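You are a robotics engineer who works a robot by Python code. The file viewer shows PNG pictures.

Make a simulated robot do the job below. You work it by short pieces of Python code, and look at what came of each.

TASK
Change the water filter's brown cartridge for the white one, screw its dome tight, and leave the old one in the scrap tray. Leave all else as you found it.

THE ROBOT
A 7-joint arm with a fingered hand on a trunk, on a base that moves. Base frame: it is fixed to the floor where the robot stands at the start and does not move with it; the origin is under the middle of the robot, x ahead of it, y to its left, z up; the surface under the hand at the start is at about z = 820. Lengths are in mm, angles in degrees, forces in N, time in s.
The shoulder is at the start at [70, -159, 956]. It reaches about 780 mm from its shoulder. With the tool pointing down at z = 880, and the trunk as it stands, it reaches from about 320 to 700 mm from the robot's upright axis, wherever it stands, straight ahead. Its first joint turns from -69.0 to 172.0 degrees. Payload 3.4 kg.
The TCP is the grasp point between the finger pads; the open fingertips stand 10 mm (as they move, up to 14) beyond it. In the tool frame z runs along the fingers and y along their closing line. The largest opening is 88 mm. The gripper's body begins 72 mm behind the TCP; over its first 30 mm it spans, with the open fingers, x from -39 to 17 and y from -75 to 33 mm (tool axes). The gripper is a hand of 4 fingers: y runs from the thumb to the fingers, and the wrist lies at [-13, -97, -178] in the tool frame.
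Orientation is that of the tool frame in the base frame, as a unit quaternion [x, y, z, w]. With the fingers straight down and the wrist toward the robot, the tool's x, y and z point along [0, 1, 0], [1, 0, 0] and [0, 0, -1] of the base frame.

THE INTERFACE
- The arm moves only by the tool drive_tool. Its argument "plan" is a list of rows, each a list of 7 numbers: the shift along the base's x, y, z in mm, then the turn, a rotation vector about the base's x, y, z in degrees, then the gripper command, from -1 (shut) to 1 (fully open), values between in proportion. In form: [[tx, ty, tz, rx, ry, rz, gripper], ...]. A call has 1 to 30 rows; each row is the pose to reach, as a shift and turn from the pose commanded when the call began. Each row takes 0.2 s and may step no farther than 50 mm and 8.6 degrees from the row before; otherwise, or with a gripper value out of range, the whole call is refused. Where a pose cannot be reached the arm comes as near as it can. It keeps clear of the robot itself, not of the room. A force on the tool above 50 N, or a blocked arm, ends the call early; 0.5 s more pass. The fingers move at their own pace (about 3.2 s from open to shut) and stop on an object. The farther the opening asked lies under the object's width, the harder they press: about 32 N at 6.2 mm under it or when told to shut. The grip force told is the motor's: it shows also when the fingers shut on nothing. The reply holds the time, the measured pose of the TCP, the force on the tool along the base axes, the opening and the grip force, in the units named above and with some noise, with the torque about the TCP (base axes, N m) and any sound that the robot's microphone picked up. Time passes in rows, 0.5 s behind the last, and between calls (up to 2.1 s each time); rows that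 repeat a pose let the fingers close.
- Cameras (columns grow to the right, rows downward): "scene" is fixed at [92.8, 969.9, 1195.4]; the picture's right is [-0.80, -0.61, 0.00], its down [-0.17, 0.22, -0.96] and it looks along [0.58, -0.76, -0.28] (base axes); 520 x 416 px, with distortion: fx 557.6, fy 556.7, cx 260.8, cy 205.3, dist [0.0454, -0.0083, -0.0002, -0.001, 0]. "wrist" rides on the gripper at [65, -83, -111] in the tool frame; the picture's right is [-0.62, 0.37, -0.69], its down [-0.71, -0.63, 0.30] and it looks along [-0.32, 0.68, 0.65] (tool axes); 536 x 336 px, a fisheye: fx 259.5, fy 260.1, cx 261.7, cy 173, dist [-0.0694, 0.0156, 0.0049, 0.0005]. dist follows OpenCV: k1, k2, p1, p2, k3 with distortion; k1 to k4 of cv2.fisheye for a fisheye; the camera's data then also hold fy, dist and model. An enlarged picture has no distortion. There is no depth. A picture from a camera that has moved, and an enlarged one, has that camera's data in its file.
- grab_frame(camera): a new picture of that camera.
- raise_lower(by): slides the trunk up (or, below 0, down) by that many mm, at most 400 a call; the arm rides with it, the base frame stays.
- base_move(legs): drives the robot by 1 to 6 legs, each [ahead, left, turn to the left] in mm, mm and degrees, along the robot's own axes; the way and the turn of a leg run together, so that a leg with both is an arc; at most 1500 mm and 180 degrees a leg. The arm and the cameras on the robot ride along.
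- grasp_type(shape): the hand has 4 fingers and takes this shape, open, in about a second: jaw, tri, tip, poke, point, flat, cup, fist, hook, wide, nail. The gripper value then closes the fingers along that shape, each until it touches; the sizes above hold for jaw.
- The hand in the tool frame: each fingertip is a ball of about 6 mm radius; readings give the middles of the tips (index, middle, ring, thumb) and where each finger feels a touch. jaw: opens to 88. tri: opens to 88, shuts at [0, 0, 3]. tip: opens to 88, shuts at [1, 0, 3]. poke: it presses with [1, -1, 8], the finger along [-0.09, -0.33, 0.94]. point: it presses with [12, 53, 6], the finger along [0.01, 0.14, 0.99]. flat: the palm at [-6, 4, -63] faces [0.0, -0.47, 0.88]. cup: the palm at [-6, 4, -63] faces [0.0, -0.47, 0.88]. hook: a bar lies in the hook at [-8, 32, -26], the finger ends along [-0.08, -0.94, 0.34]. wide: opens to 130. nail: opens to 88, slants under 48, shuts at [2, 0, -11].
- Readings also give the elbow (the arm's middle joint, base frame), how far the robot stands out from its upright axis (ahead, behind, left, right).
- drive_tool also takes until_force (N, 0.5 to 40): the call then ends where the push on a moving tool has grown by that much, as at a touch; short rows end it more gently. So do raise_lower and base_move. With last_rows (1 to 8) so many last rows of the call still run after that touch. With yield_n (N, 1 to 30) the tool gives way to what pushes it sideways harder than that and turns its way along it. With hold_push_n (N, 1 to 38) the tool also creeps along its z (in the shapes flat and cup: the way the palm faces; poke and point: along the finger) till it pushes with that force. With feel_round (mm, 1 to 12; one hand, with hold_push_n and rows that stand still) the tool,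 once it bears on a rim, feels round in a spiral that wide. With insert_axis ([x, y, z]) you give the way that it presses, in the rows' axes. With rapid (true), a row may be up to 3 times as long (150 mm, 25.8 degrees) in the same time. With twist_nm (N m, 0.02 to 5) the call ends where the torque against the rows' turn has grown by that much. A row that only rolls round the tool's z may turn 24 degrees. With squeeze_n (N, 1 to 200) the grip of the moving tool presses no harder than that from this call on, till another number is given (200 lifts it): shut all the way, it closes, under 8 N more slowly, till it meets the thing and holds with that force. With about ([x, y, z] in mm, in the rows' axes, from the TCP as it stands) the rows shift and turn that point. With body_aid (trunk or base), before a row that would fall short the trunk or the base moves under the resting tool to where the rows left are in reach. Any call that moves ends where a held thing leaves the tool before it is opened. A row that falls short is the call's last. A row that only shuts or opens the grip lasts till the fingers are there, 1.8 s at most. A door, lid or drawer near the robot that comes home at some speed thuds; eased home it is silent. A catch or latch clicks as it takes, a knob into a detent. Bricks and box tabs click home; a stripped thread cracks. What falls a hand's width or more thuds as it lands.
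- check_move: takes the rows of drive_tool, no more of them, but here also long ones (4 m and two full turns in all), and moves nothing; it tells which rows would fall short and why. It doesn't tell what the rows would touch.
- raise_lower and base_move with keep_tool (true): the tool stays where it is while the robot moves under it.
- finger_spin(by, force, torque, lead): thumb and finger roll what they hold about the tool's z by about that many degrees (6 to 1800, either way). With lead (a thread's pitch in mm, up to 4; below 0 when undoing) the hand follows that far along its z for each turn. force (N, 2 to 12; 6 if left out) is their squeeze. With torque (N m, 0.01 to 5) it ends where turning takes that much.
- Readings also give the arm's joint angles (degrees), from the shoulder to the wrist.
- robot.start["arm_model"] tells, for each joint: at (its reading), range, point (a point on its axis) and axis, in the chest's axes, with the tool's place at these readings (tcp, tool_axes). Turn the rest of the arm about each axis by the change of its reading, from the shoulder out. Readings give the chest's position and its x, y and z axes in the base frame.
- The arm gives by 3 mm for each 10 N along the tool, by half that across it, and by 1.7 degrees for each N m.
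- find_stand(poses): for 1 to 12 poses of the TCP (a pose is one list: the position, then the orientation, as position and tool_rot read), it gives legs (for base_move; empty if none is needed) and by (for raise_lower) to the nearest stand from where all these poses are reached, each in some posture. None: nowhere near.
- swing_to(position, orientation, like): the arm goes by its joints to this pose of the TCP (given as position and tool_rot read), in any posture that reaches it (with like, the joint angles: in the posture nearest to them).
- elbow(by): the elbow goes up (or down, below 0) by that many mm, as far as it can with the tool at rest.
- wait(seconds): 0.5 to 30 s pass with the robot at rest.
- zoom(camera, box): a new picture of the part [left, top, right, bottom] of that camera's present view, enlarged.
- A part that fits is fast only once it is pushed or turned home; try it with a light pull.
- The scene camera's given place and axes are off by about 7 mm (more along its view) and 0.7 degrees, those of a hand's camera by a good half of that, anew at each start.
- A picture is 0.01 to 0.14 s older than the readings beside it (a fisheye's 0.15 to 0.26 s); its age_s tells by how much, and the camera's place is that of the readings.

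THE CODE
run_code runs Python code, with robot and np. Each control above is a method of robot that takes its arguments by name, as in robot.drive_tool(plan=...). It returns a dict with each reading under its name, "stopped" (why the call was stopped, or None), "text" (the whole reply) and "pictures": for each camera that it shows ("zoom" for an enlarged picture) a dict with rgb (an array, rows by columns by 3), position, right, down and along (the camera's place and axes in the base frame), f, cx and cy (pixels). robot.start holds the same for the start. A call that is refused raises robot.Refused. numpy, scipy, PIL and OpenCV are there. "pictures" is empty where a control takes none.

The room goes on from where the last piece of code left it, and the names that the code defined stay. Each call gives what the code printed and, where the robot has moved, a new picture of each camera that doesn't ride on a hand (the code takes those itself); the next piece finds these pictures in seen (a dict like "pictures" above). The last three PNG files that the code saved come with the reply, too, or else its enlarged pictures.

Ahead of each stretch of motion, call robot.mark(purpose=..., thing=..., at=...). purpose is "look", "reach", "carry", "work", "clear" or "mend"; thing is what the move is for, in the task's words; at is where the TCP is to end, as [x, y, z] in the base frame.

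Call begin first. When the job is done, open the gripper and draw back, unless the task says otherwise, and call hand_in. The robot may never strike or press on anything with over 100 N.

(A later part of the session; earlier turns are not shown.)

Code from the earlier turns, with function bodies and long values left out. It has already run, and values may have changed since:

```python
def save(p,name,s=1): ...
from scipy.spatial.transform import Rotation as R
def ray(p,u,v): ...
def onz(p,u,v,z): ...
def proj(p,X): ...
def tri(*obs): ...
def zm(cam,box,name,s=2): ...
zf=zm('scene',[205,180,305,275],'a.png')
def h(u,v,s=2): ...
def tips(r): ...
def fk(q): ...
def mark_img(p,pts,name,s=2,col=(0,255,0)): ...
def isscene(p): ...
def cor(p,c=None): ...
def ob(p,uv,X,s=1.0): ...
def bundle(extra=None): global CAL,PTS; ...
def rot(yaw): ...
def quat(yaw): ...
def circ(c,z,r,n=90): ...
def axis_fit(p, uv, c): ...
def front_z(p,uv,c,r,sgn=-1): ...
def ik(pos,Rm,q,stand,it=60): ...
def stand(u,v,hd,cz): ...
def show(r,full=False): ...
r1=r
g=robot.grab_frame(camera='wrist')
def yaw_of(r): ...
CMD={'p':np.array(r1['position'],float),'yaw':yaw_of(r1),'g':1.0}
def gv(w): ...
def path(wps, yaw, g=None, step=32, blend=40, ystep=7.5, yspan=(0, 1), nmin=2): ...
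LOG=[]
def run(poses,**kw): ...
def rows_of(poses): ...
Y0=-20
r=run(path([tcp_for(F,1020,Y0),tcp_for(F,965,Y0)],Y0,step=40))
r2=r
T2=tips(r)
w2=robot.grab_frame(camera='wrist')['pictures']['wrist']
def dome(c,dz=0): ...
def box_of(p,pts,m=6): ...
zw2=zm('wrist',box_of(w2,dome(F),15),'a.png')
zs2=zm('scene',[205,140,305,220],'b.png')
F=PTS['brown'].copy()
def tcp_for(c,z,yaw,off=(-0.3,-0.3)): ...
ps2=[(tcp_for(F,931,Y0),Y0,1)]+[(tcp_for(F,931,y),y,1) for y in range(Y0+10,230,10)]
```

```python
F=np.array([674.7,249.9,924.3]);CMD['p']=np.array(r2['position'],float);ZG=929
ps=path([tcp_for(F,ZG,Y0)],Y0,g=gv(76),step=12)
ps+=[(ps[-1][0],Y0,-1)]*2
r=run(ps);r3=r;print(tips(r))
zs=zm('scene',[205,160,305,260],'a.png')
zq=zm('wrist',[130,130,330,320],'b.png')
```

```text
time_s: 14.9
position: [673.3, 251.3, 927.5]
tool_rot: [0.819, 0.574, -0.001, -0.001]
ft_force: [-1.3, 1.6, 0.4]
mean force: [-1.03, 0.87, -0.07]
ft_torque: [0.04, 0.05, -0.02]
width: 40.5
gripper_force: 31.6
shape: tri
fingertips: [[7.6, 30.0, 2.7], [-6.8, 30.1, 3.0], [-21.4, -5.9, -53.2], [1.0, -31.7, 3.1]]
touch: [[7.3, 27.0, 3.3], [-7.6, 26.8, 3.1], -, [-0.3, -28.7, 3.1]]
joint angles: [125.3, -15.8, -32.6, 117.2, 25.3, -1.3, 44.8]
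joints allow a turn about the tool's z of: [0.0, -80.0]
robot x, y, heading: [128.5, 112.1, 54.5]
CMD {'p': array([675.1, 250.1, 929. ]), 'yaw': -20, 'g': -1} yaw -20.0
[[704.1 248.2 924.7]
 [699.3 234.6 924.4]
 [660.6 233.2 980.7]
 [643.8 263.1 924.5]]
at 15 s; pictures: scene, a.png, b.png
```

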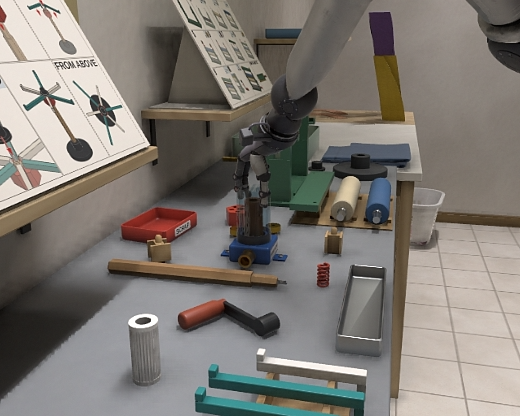

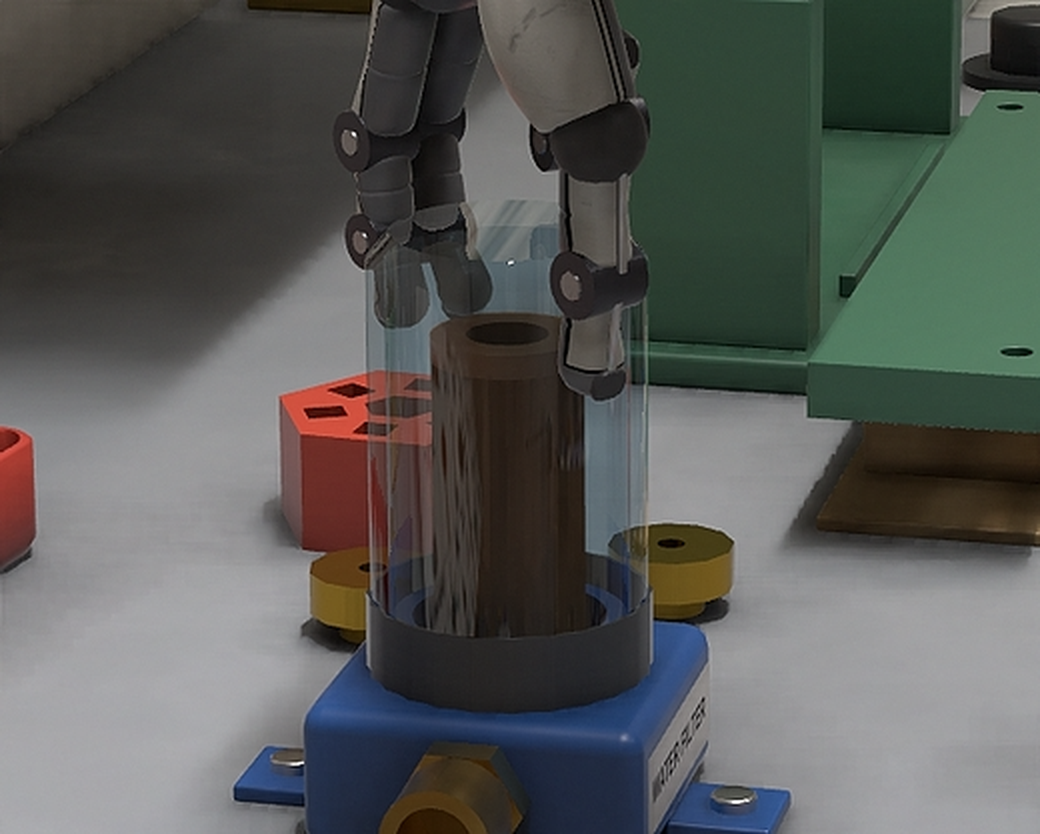

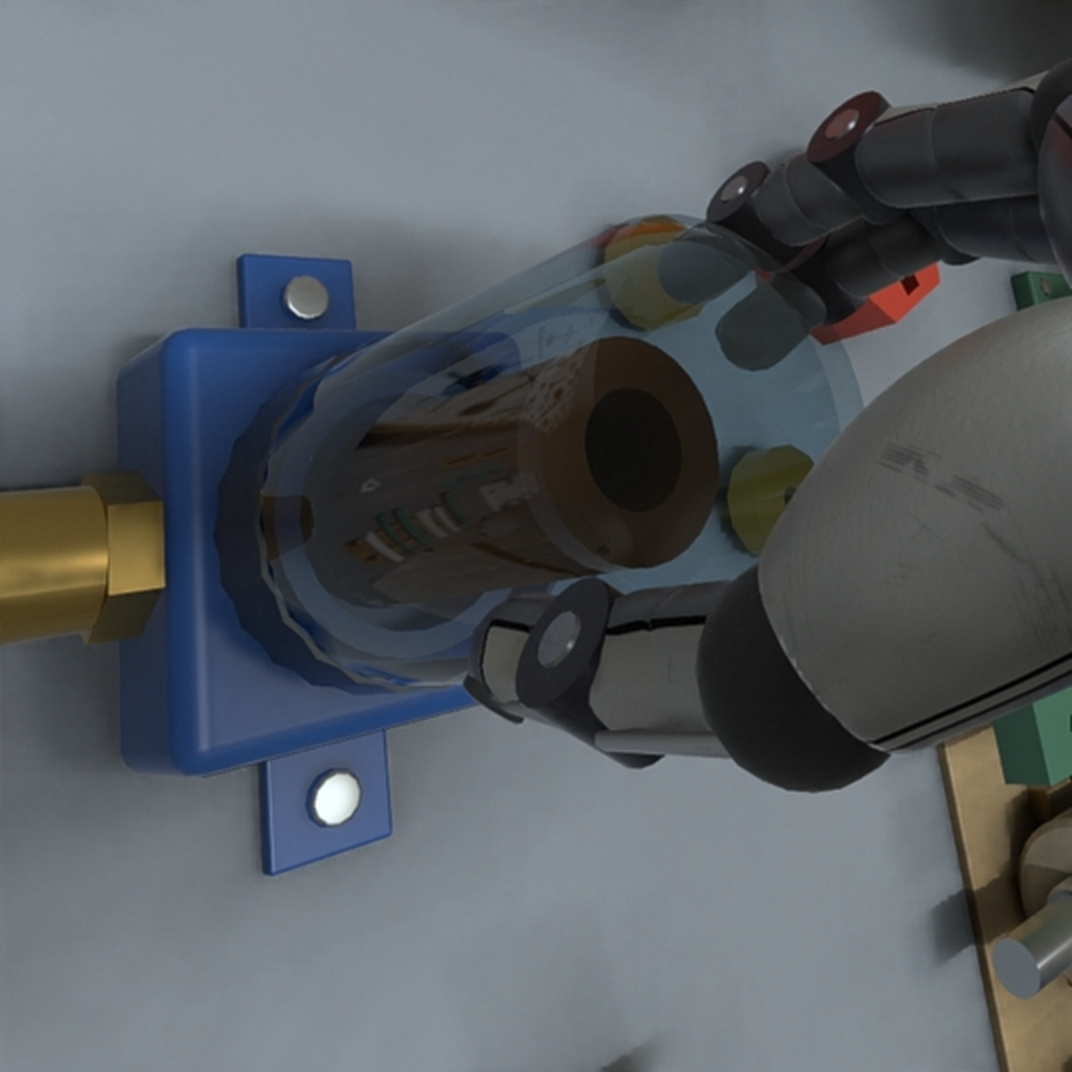

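```python
print('brown from wrist',onz(cor(zq),*h(633,450),924.3))
robot.mark(purpose='work',thing="water filter's dome",at=CMD['p'].tolist())
def turn(to,dz=0,g=None,step=12,dxy=(0,0)):
    g=CMD['g'] if g is None else g;d=to-CMD['yaw']
    for n in range(2,60):
        v=np.minimum(1,np.minimum(np.arange(1,n+1),np.arange(n,0,-1))/2.);f=np.cumsum(v)/v.sum()
        if np.diff(np.r_[0,f]).max()*abs(d)<=step:break
    return [(CMD['p']+x*np.array([dxy[0],dxy[1],dz]),CMD['yaw']+x*d,g) for x in f]
r=run(turn(20,0.3,step=5),twist_nm=2.5)
zs=zm('scene',[205,160,305,260],'a.png')
zq=zm('wrist',[130,130,330,320],'b.png')
```

```text
brown from wrist [673.6 252.1 924.3]
time_s: 17.3
position: [673.9, 253.4, 929.7]
tool_rot: [0.574, 0.819, 0.001, 0.0]
ft_force: [-0.3, 3.3, -1.0]
ft_torque: [0.02, 0.03, -0.04]
width: 39.0
gripper_force: 32.1
shape: tri
fingertips: [[9.0, 29.4, 3.3], [-6.8, 30.1, 3.0], [-21.1, -2.7, -54.6], [-3.1, -31.5, 2.2]]
touch: [[7.9, 26.1, 2.9], [-6.5, 27.3, 3.1], -, [-2.7, -29.2, 2.1]]
joint angles: [137.8, 10.6, -26.7, 123.3, -10.3, 22.7, 21.8]
joints allow a turn about the tool's z of: [40.0, -40.0]
robot x, y, heading: [128.5, 112.1, 54.5]
CMD {'p': array([675.1, 250.1, 929.3]), 'yaw': np.float64(20.0), 'g': -1} yaw 20.0
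at 17 s; pictures: scene, a.png, b.png
```

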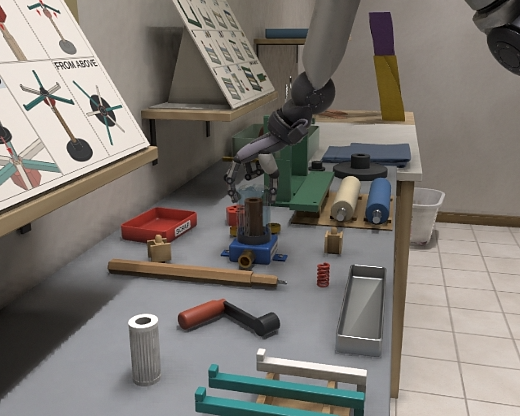

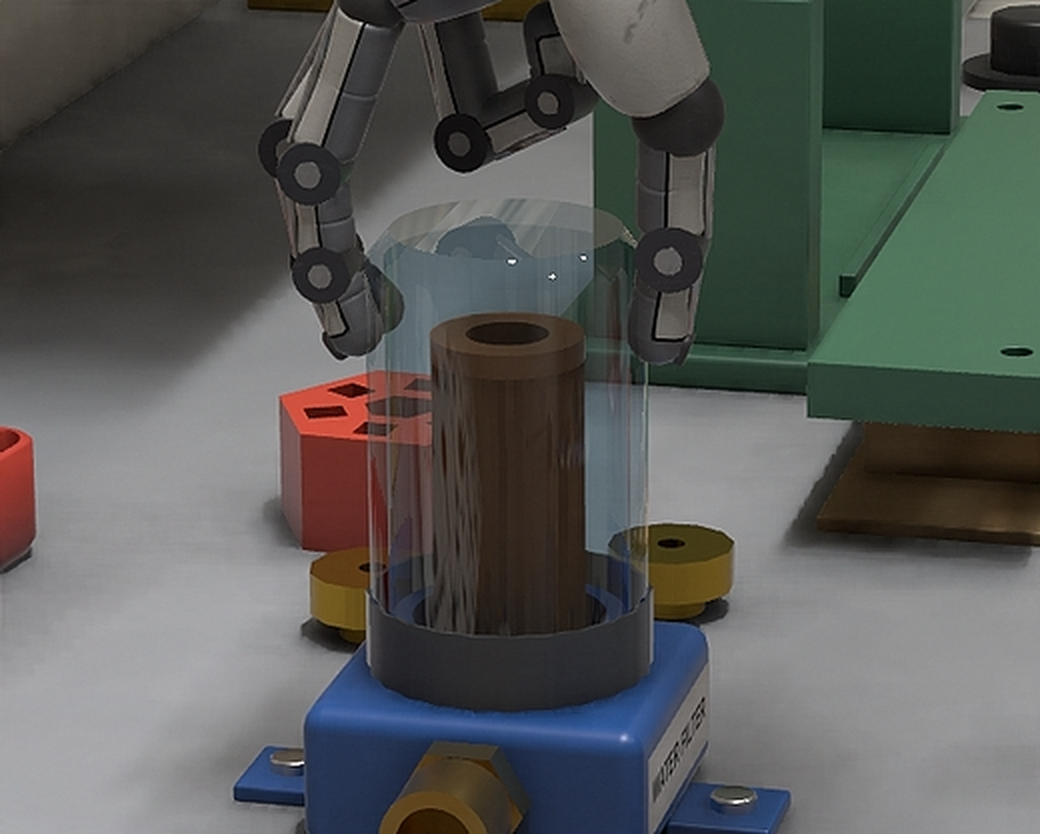

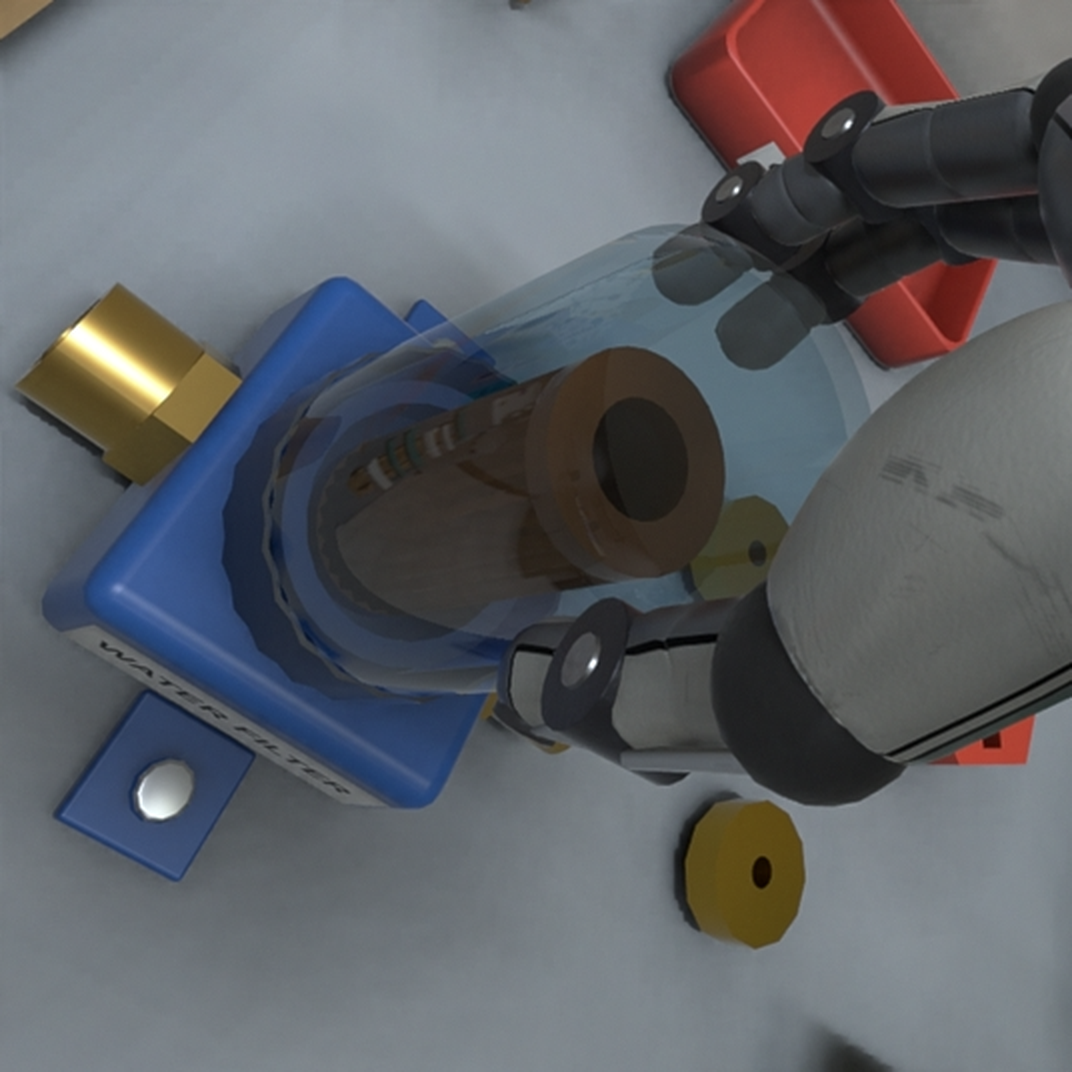

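```python
print('brown from wrist',onz(cor(zq),*h(641,459),924.3))
def collar(p=None):
    # z of the collar's lower and upper front edges in the scene view
    if p is None: p=robot.zoom(camera='scene',box=[205,180,305,275])['pictures']['zoom']
    a=p['rgb'].astype(float);col=a[:,245:266].mean(1);b=col[:,2]-col[:,0]
    seg=b[255:296];lo,hi=np.median(seg[:4]),seg[-3:].mean();m=lo+0.4*(hi-lo)
    i=np.where(seg>m)[0][0];v=255+i-1+(m-seg[i-1])/(seg[i]-seg[i-1])
    seg=-b[200:256];m=(seg[:5].mean()+seg[-2:].mean())/2;i=np.where(seg<m)[0][0];v2=200+i-1+(m-seg[i-1])/(seg[i]-seg[i-1])
    def fz(v):
        o,d=ray(cor(p),255,v);e=o[:2]-F[:2];aa=d[:2]@d[:2];bb=e@d[:2];cc=e@e-30.3**2
        return round(float(o[2]+(-bb-np.sqrt(bb*bb-aa*cc))/aa*d[2]),2)
    return fz(v),fz(v2)
print('start',collar(zf),'now',collar())
r=run(turn(200,1.7,step=12,dxy=(0,0.5)),twist_nm=1.5)
print(collar())
zs=zm('scene',[205,180,305,275],'a.png')
zq=zm('wrist',[130,130,330,320],'b.png')
```

```text
brown from wrist [674.2 250.8 924.3]
start (852.69, 872.55) now (852.85, 872.27)
time_s: 21.6
position: [673.7, 251.8, 929.9]
tool_rot: [0.819, -0.574, -0.002, 0.0]
ft_force: [-1.4, 2.4, 0.0]
ft_torque: [-0.02, -0.01, -0.03]
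width: 40.2
gripper_force: 31.7
shape: tri
fingertips: [[6.9, 29.6, 2.8], [-8.1, 30.9, 3.4], [-21.1, -2.7, -54.6], [-2.1, -30.4, 1.8]]
touch: [[6.3, 27.8, 2.9], [-8.2, 28.4, 2.7], -, [-2.2, -28.1, 2.1]]
joint angles: [113.2, 49.1, 26.2, 65.1, -34.2, -91.7, -154.3]
joints allow a turn about the tool's z of: [220.0, -30.0]
robot x, y, heading: [128.5, 112.1, 54.5]
CMD {'p': array([675.1, 250.6, 931. ]), 'yaw': np.float64(200.0), 'g': -1} yaw -160.0
(853.53, 873.33)
at 22 s; pictures: scene, a.png, b.png
```

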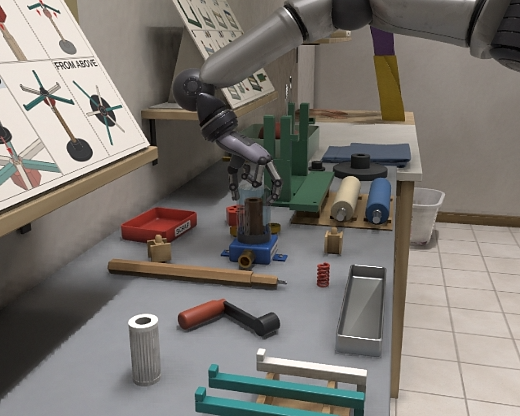

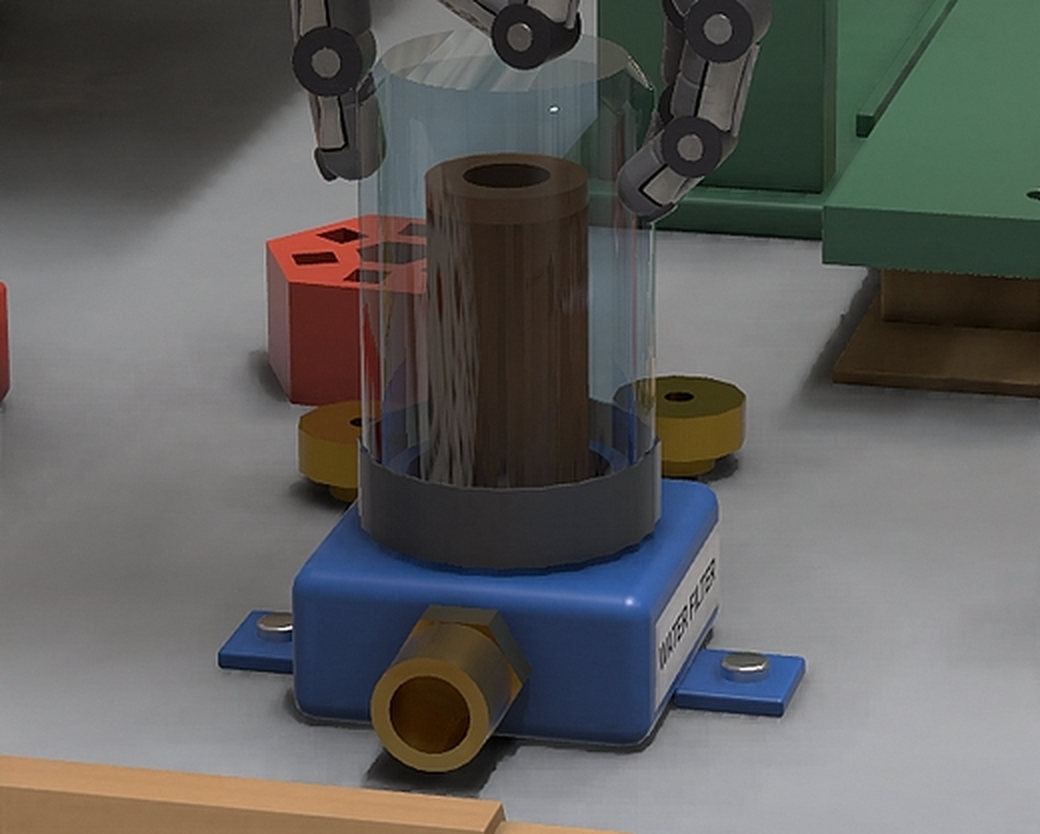

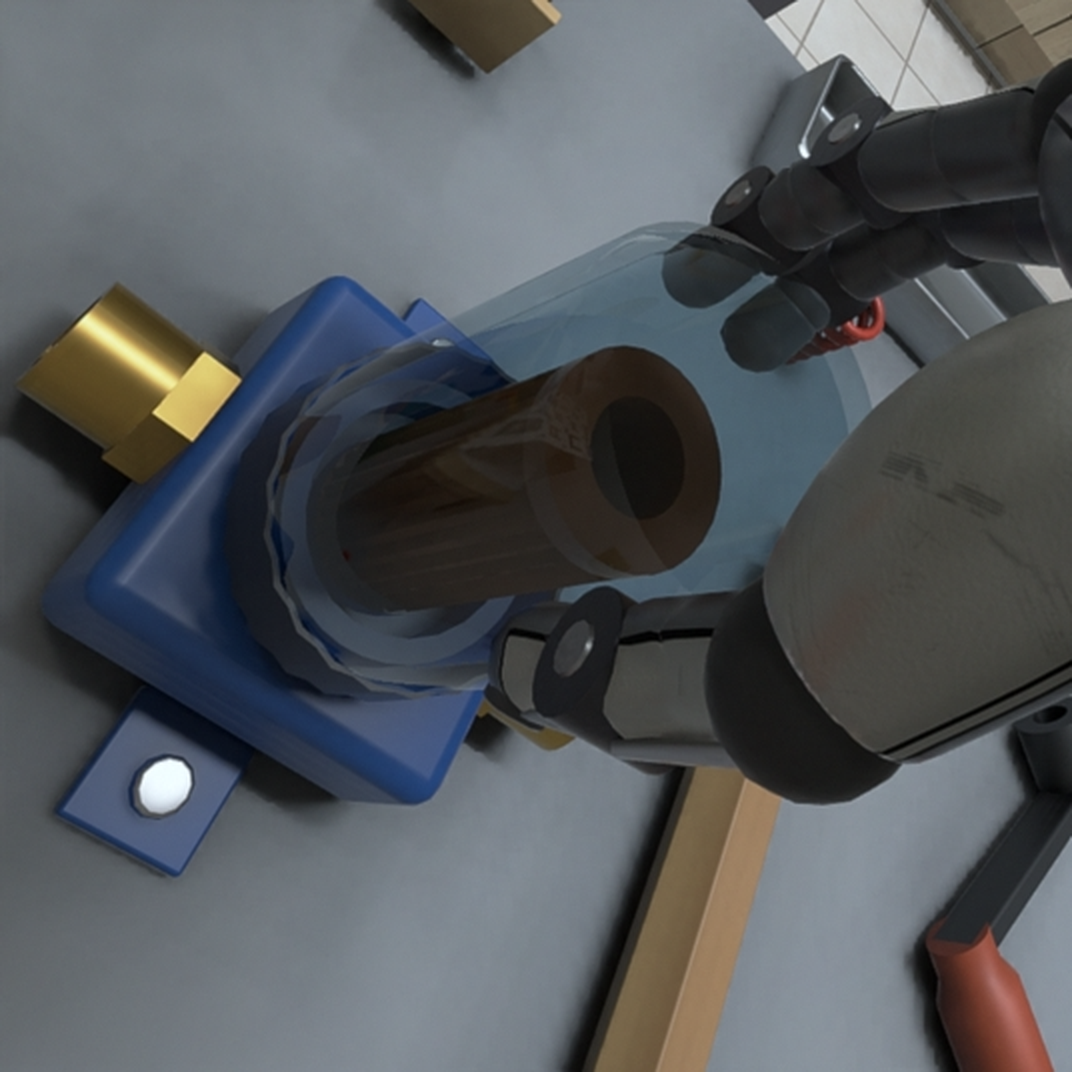

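```python
print('brown from wrist',onz(cor(zq),*h(638,457),924.3))
p0=CMD['p'].copy()
r=run([(p0+[0,0,1.2],200,-1),(p0+[0,0,2.5],200,-1)])
print(collar())
```

```text
brown from wrist [672.4 253.1 924.3]
time_s: 22.3
position: [673.7, 251.9, 930.2]
tool_rot: [0.819, -0.574, -0.001, 0.001]
ft_force: [-3.2, 1.7, -4.0]
ft_torque: [0.0, -0.02, 0.02]
width: 39.7
gripper_force: 31.8
shape: tri
fingertips: [[7.4, 30.0, 4.0], [-8.1, 30.9, 3.4], [-21.1, -2.7, -54.6], [-0.7, -30.9, 2.0]]
touch: [[5.6, 27.5, 3.2], [-7.0, 28.0, 2.9], -, [-2.4, -27.9, 1.9]]
joint angles: [113.5, 49.2, 26.1, 65.3, -34.2, -91.6, -154.2]
joints allow a turn about the tool's z of: [210.0, -30.0]
robot x, y, heading: [128.5, 112.1, 54.5]
CMD {'p': array([675.1, 250.6, 933.5]), 'yaw': 200, 'g': -1} yaw -160.0
(853.54, 872.82)
at 22 s; pictures: scene, 057_zoom.png
```

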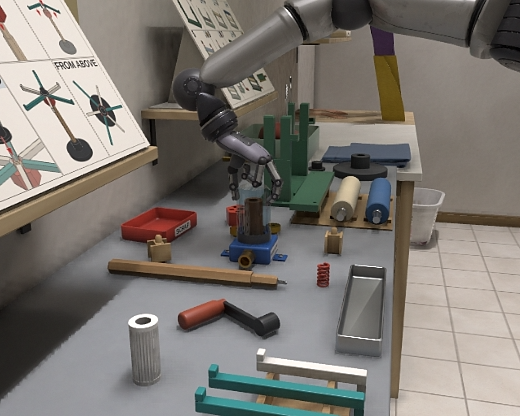

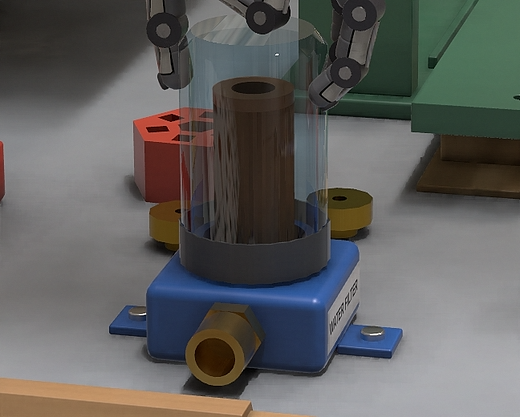

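```python
GO=gv(78)
def regrip(to,dz=0,dxy=(0,0)):
    ps=[(CMD['p']+[0,0,dz],CMD['yaw'],GO)]
    ps+=[(p+[0,0,dz],y,g) for p,y,g in turn(to,0,g=GO,step=20,dxy=dxy)]
    ps=[(CMD['p'].copy(),CMD['yaw'],GO)]+ps[1:]+[(ps[-1][0],to,-1)]
    return ps
ps=regrip(-20,dz=-2,dxy=(-0.7,0.7))
c=robot.check_move(plan=rows_of(ps))['text'];print(c)
if c.startswith('every'):
    r=run(ps)
    zq=zm('wrist',[130,130,330,320],'b.png');print(collar())
```

```text
every row is in reach
fingertips at the last pose, as now bent (base frame): [[704.0, 248.0, 926.0], [700.0, 234.0, 927.0], [663.0, 233.0, 985.0], [644.0, 262.0, 928.0]]
Traceback (most recent call last):
  File "code22", line 11, in <module>
    r=run(ps)
  File "code15", line 30, in run
    r=robot.drive_tool(plan=rows_of(poses),**kw);LOG.append(r)
Refused: row 2 steps farther than a row can; nothing moved
at 22 s; pictures: scene
```

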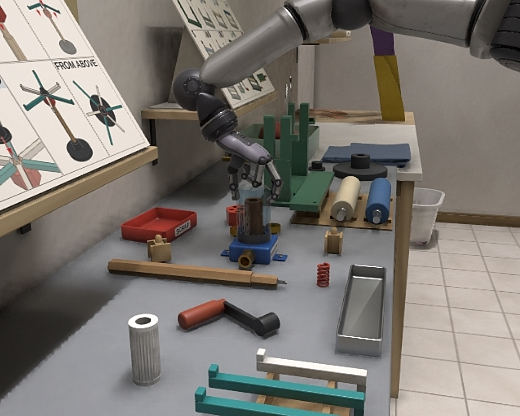

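```python
def regrip(to,dz=0,dxy=(0,0)):
    ps=[(CMD['p'].copy(),CMD['yaw'],GO)]+turn(to,dz,g=GO,step=20,dxy=dxy)
    return ps+[(ps[-1][0],to,-1)]
r=run(regrip(-20,dz=-2,dxy=(-0.7,0.7)))
zq=zm('wrist',[130,130,330,320],'b.png');zs=zm('scene',[205,180,305,275],'a.png');print(collar(zs))
```

```text
time_s: 30.1
position: [675.6, 252.8, 930.8]
tool_rot: [0.818, 0.575, -0.002, -0.002]
ft_force: [-0.9, -1.0, -0.1]
ft_torque: [0.0, 0.01, 0.03]
width: 41.1
gripper_force: 31.6
shape: tri
fingertips: [[7.1, 30.0, 2.0], [-8.7, 29.7, 2.8], [-20.9, -6.7, -50.8], [0.2, -32.1, 2.7]]
touch: [[6.7, 26.9, 2.8], [-7.6, 26.5, 2.9], -, [0.1, -28.6, 2.7]]
joint angles: [135.8, 5.5, -17.9, 117.0, 87.1, 22.5, -32.0]
joints allow a turn about the tool's z of: [300.0, -250.0]
robot x, y, heading: [128.5, 112.1, 54.5]
CMD {'p': array([674.4, 251.3, 931.5]), 'yaw': -20, 'g': -1} yaw -19.8
(853.8, 873.31)
at 30 s; pictures: scene, b.png, a.png
```

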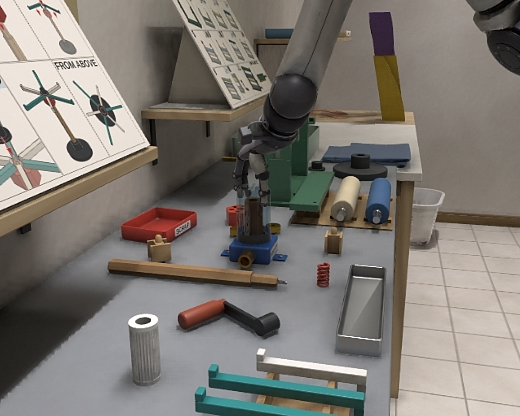

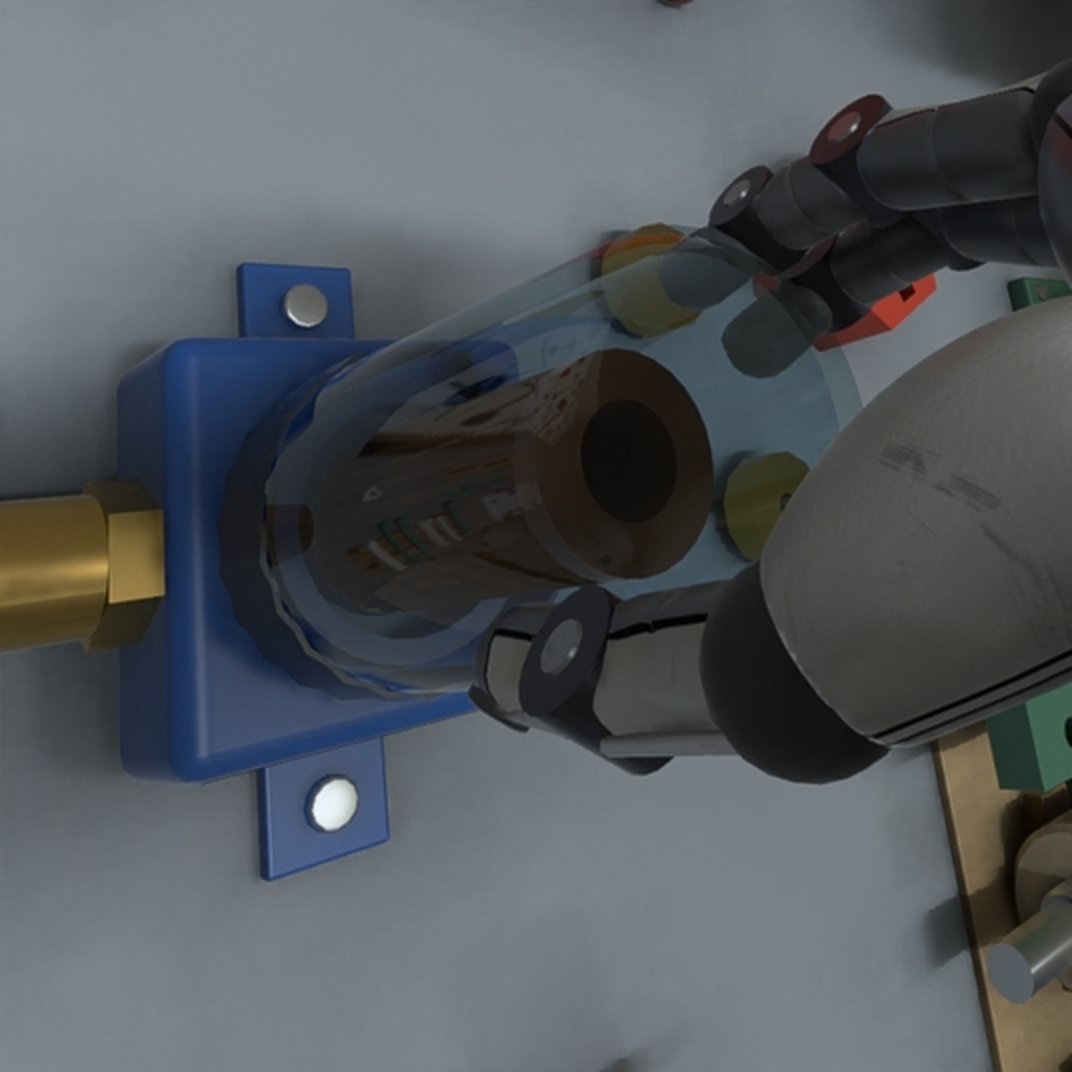

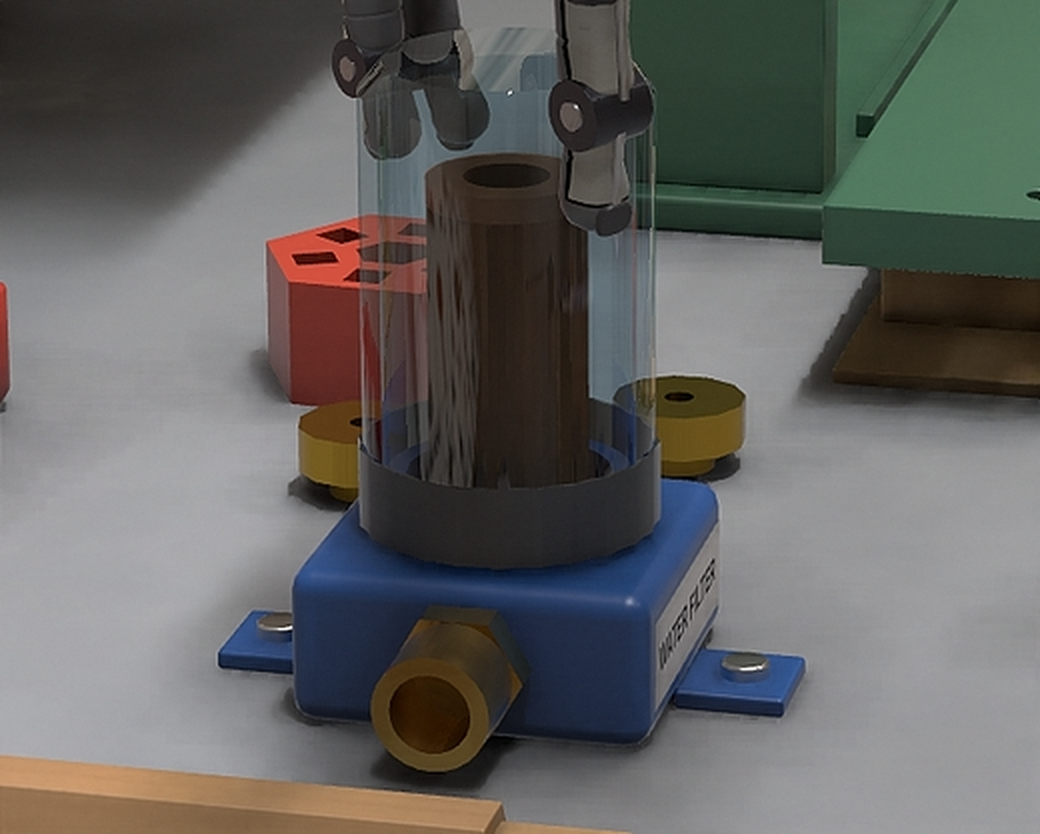

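```python
ps=turn(200,4.2,step=12)
c=robot.check_move(plan=rows_of(ps))['text'];print(c)
if c.startswith('every'):
    r=run(ps,twist_nm=1.5)
    zq=zm('wrist',[130,130,330,320],'b.png');zs=zm('scene',[205,180,305,275],'a.png');print(collar(zs))
```

```text
every row is in reach
fingertips at the last pose, as now bent (base frame): [[647.0, 235.0, 932.0], [642.0, 249.0, 932.0], [672.0, 274.0, 986.0], [703.0, 263.0, 932.0]]
time_s: 34.6
position: [671.1, 252.3, 933.3]
tool_rot: [0.819, -0.574, -0.001, 0.0]
ft_force: [-1.5, -0.2, -6.4]
ft_torque: [0.01, -0.03, -0.06]
width: 40.7
gripper_force: 32.0
shape: tri
fingertips: [[7.1, 30.0, 2.0], [-7.1, 28.8, 3.8], [-21.7, -4.4, -55.3], [2.3, -31.4, 3.1]]
touch: [[6.5, 27.3, 2.8], [-5.6, 26.3, 2.3], -, [1.7, -29.2, 2.8]]
joint angles: [113.5, 49.8, 27.4, 66.0, -35.2, -91.8, -153.1]
joints allow a turn about the tool's z of: [210.0, -40.0]
robot x, y, heading: [128.5, 112.1, 54.5]
CMD {'p': array([674.4, 251.3, 935.7]), 'yaw': np.float64(200.0), 'g': -1} yaw -160.0
(854.01, 873.53)
at 35 s; pictures: scene, b.png, a.png
```

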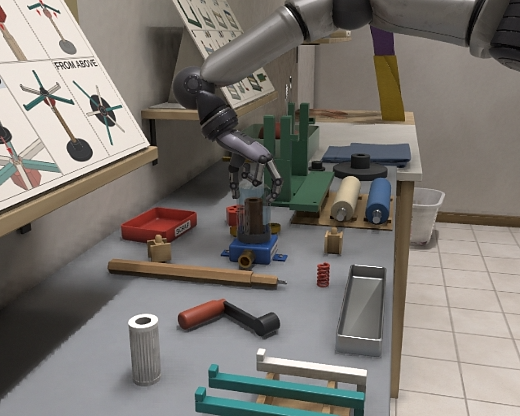

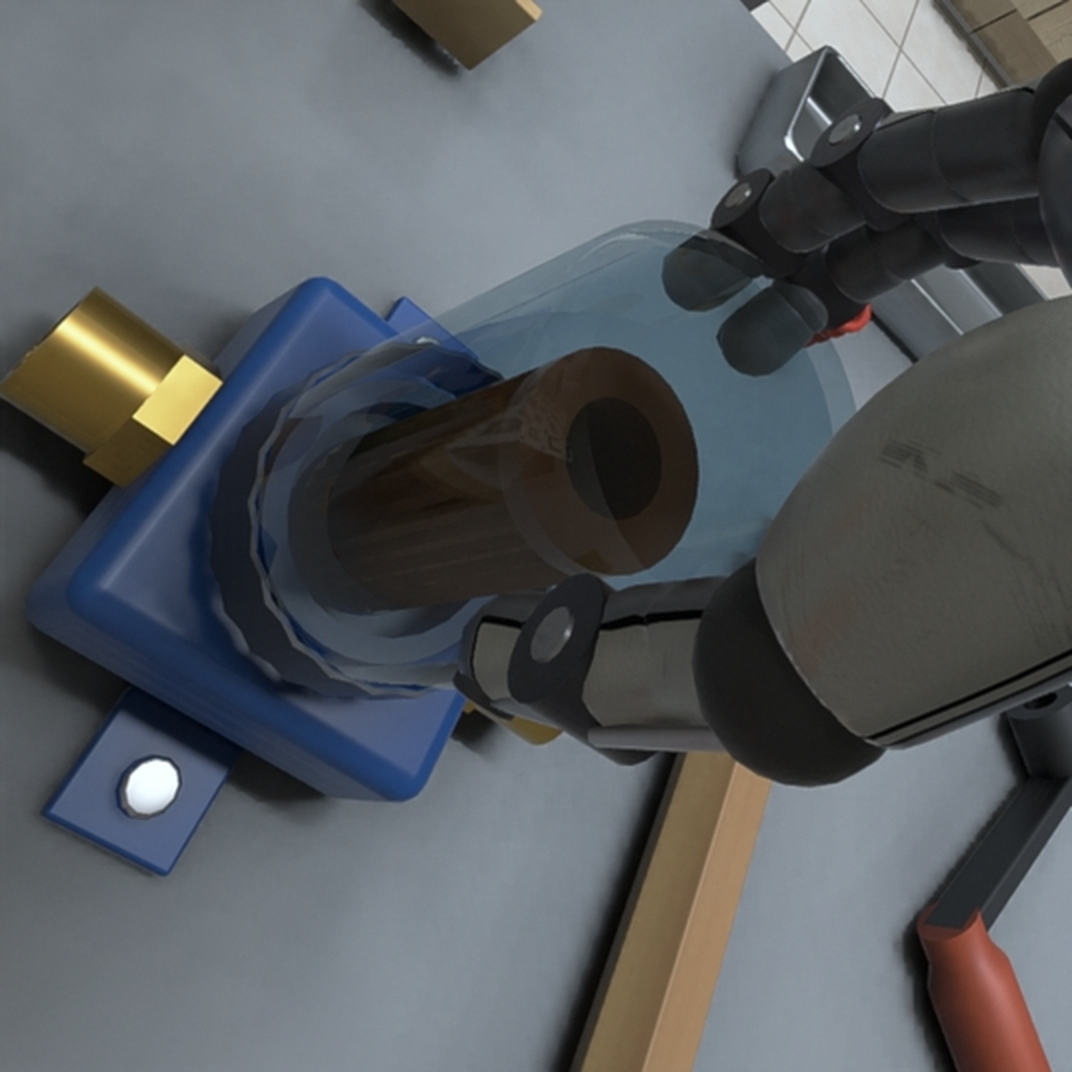

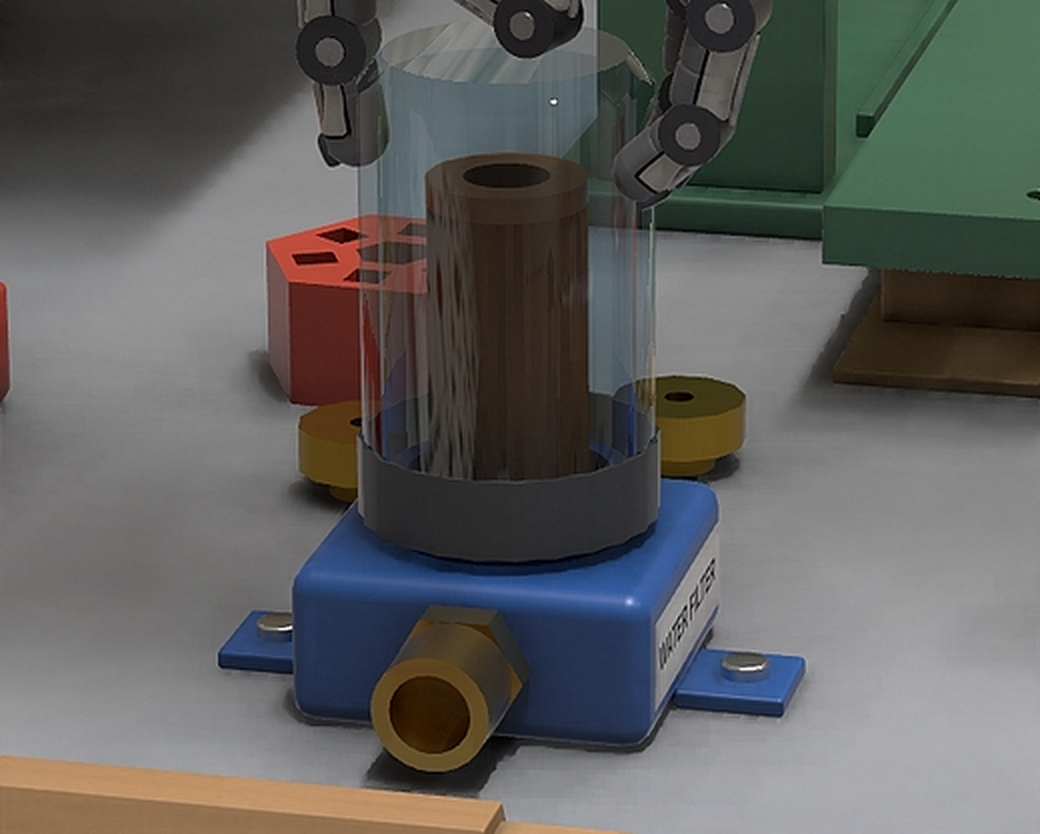

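```python
r=run(regrip(-20,dz=-3,dxy=(0,0)))
if not r['stopped']:
    r=run(turn(100,3.4,step=12),twist_nm=1.5)
    zq=zm('wrist',[130,130,330,320],'b.png');zs=zm('scene',[205,180,305,275],'a.png')
```

```text
time_s: 42.0
position: [672.7, 251.3, 931.3]
tool_rot: [0.82, 0.572, -0.001, -0.004]
ft_force: [-0.9, 1.4, -0.1]
ft_torque: [0.0, 0.05, 0.03]
width: 40.5
gripper_force: 31.5
shape: tri
fingertips: [[8.7, 30.4, 3.8], [-8.1, 30.6, 2.5], [-20.2, -3.7, -53.7], [0.7, -30.6, 3.4]]
touch: [[7.1, 28.3, 3.5], [-8.2, 28.3, 2.8], -, [0.6, -27.9, 3.0]]
joint angles: [135.8, 5.1, -18.1, 117.3, 87.2, 21.9, -31.5]
joints allow a turn about the tool's z of: [300.0, 0.0]
robot x, y, heading: [128.5, 112.1, 54.5]
CMD {'p': array([674.4, 251.3, 932.7]), 'yaw': -20, 'g': -1} yaw -20.2
time_s: 45.0
position: [673.1, 251.4, 934.7]
tool_rot: [-0.088, 0.996, -0.002, -0.001]
ft_force: [-1.2, 0.5, -4.4]
ft_torque: [-0.01, 0.02, -0.04]
width: 40.0
gripper_force: 32.1
shape: tri
fingertips: [[7.7, 31.7, 3.5], [-6.5, 31.7, 3.4], [-21.0, -4.5, -55.0], [-0.8, -31.3, 1.9]]
touch: [[7.2, 27.9, 3.1], [-5.8, 28.7, 3.2], -, [-0.9, -28.3, 1.5]]
joint angles: [161.5, 67.4, -16.2, 99.4, -23.2, -33.5, -78.4]
joints allow a turn about the tool's z of: [360.0, -130.0]
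robot x, y, heading: [128.5, 112.1, 54.5]
CMD {'p': array([674.4, 251.3, 936.1]), 'yaw': np.float64(100.0), 'g': -1} yaw 100.1
at 45 s; pictures: scene, b.png, a.png
```

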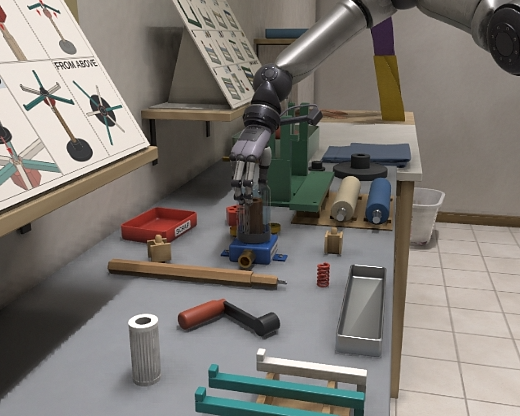

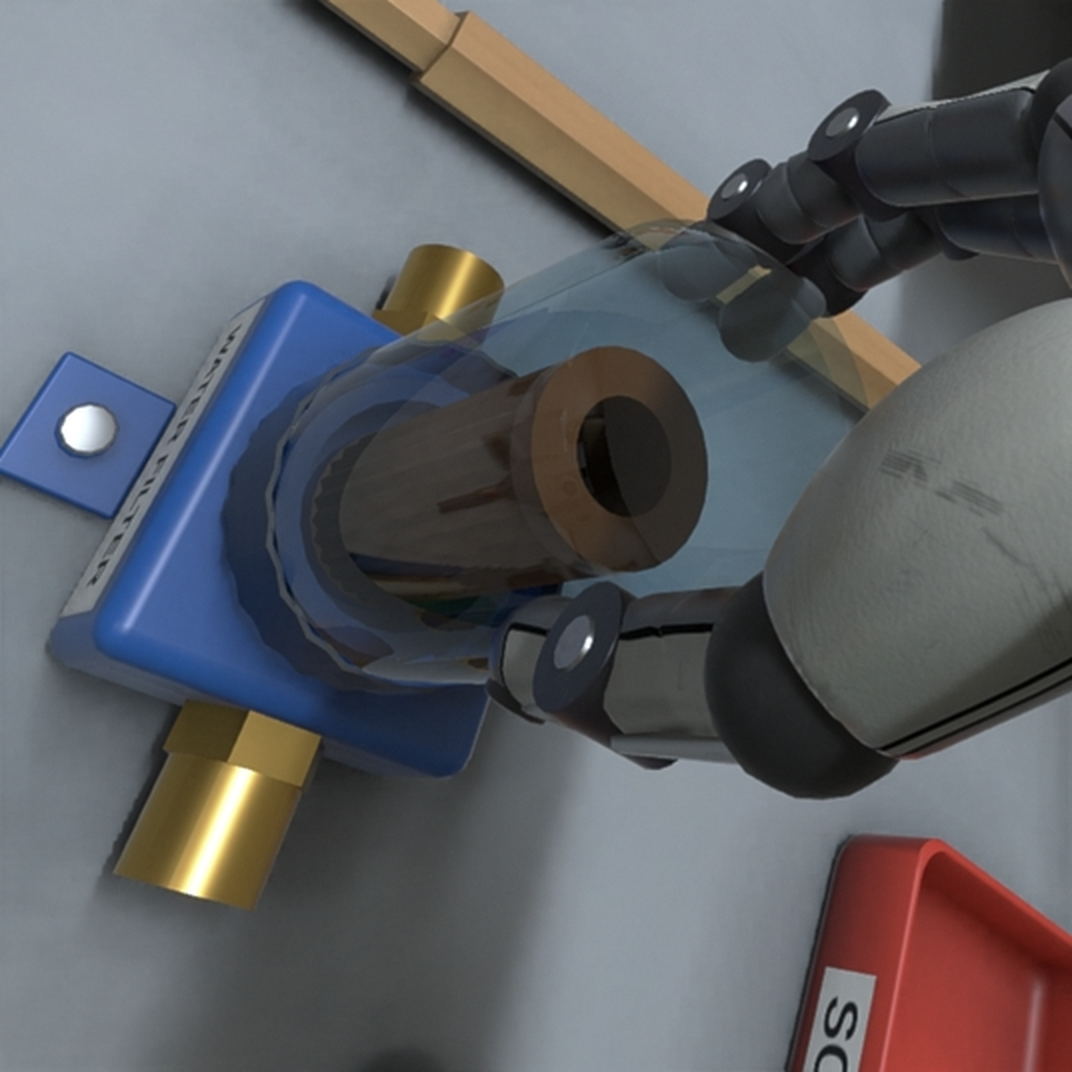

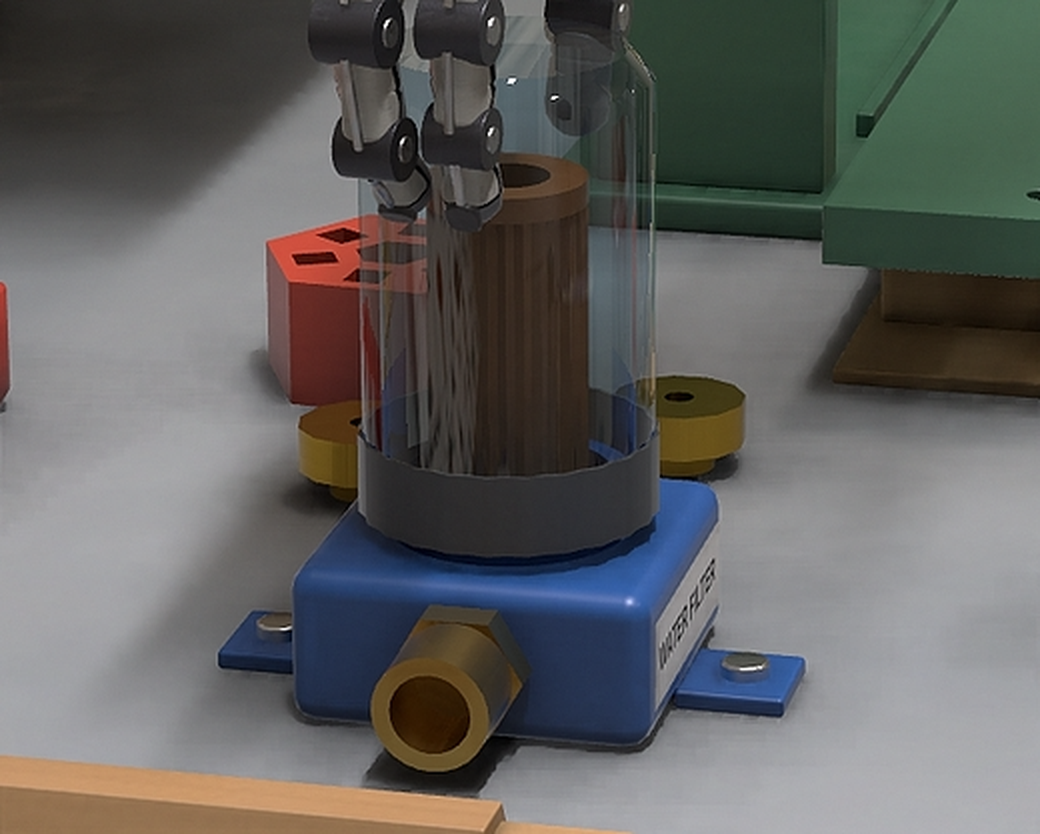

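```python
r=run(turn(205,1.0,step=12),twist_nm=1.5)
zq=zm('wrist',[130,130,330,320],'b.png');zs=zm('scene',[205,180,305,275],'a.png')
```

```text
time_s: 47.5
position: [673.6, 252.6, 933.6]
tool_rot: [0.842, -0.539, 0.0, -0.002]
ft_force: [1.1, 0.1, -2.3]
ft_torque: [0.07, -0.04, -0.07]
width: 40.0
gripper_force: 32.4
shape: tri
fingertips: [[7.5, 31.1, 3.3], [-7.5, 31.2, 3.1], [-21.0, -4.5, -55.0], [1.1, -30.9, 2.7]]
touch: [[5.9, 27.4, 3.6], [-6.6, 28.5, 3.8], -, [-0.1, -27.9, 2.3]]
joint angles: [114.7, 47.5, 24.1, 66.4, -34.8, -91.5, -157.7]
joints allow a turn about the tool's z of: [220.0, -30.0]
robot x, y, heading: [128.5, 112.1, 54.5]
CMD {'p': array([674.4, 251.3, 937.1]), 'yaw': np.float64(205.0), 'g': -1} yaw -155.3
at 47 s; pictures: scene, b.png, a.png
```

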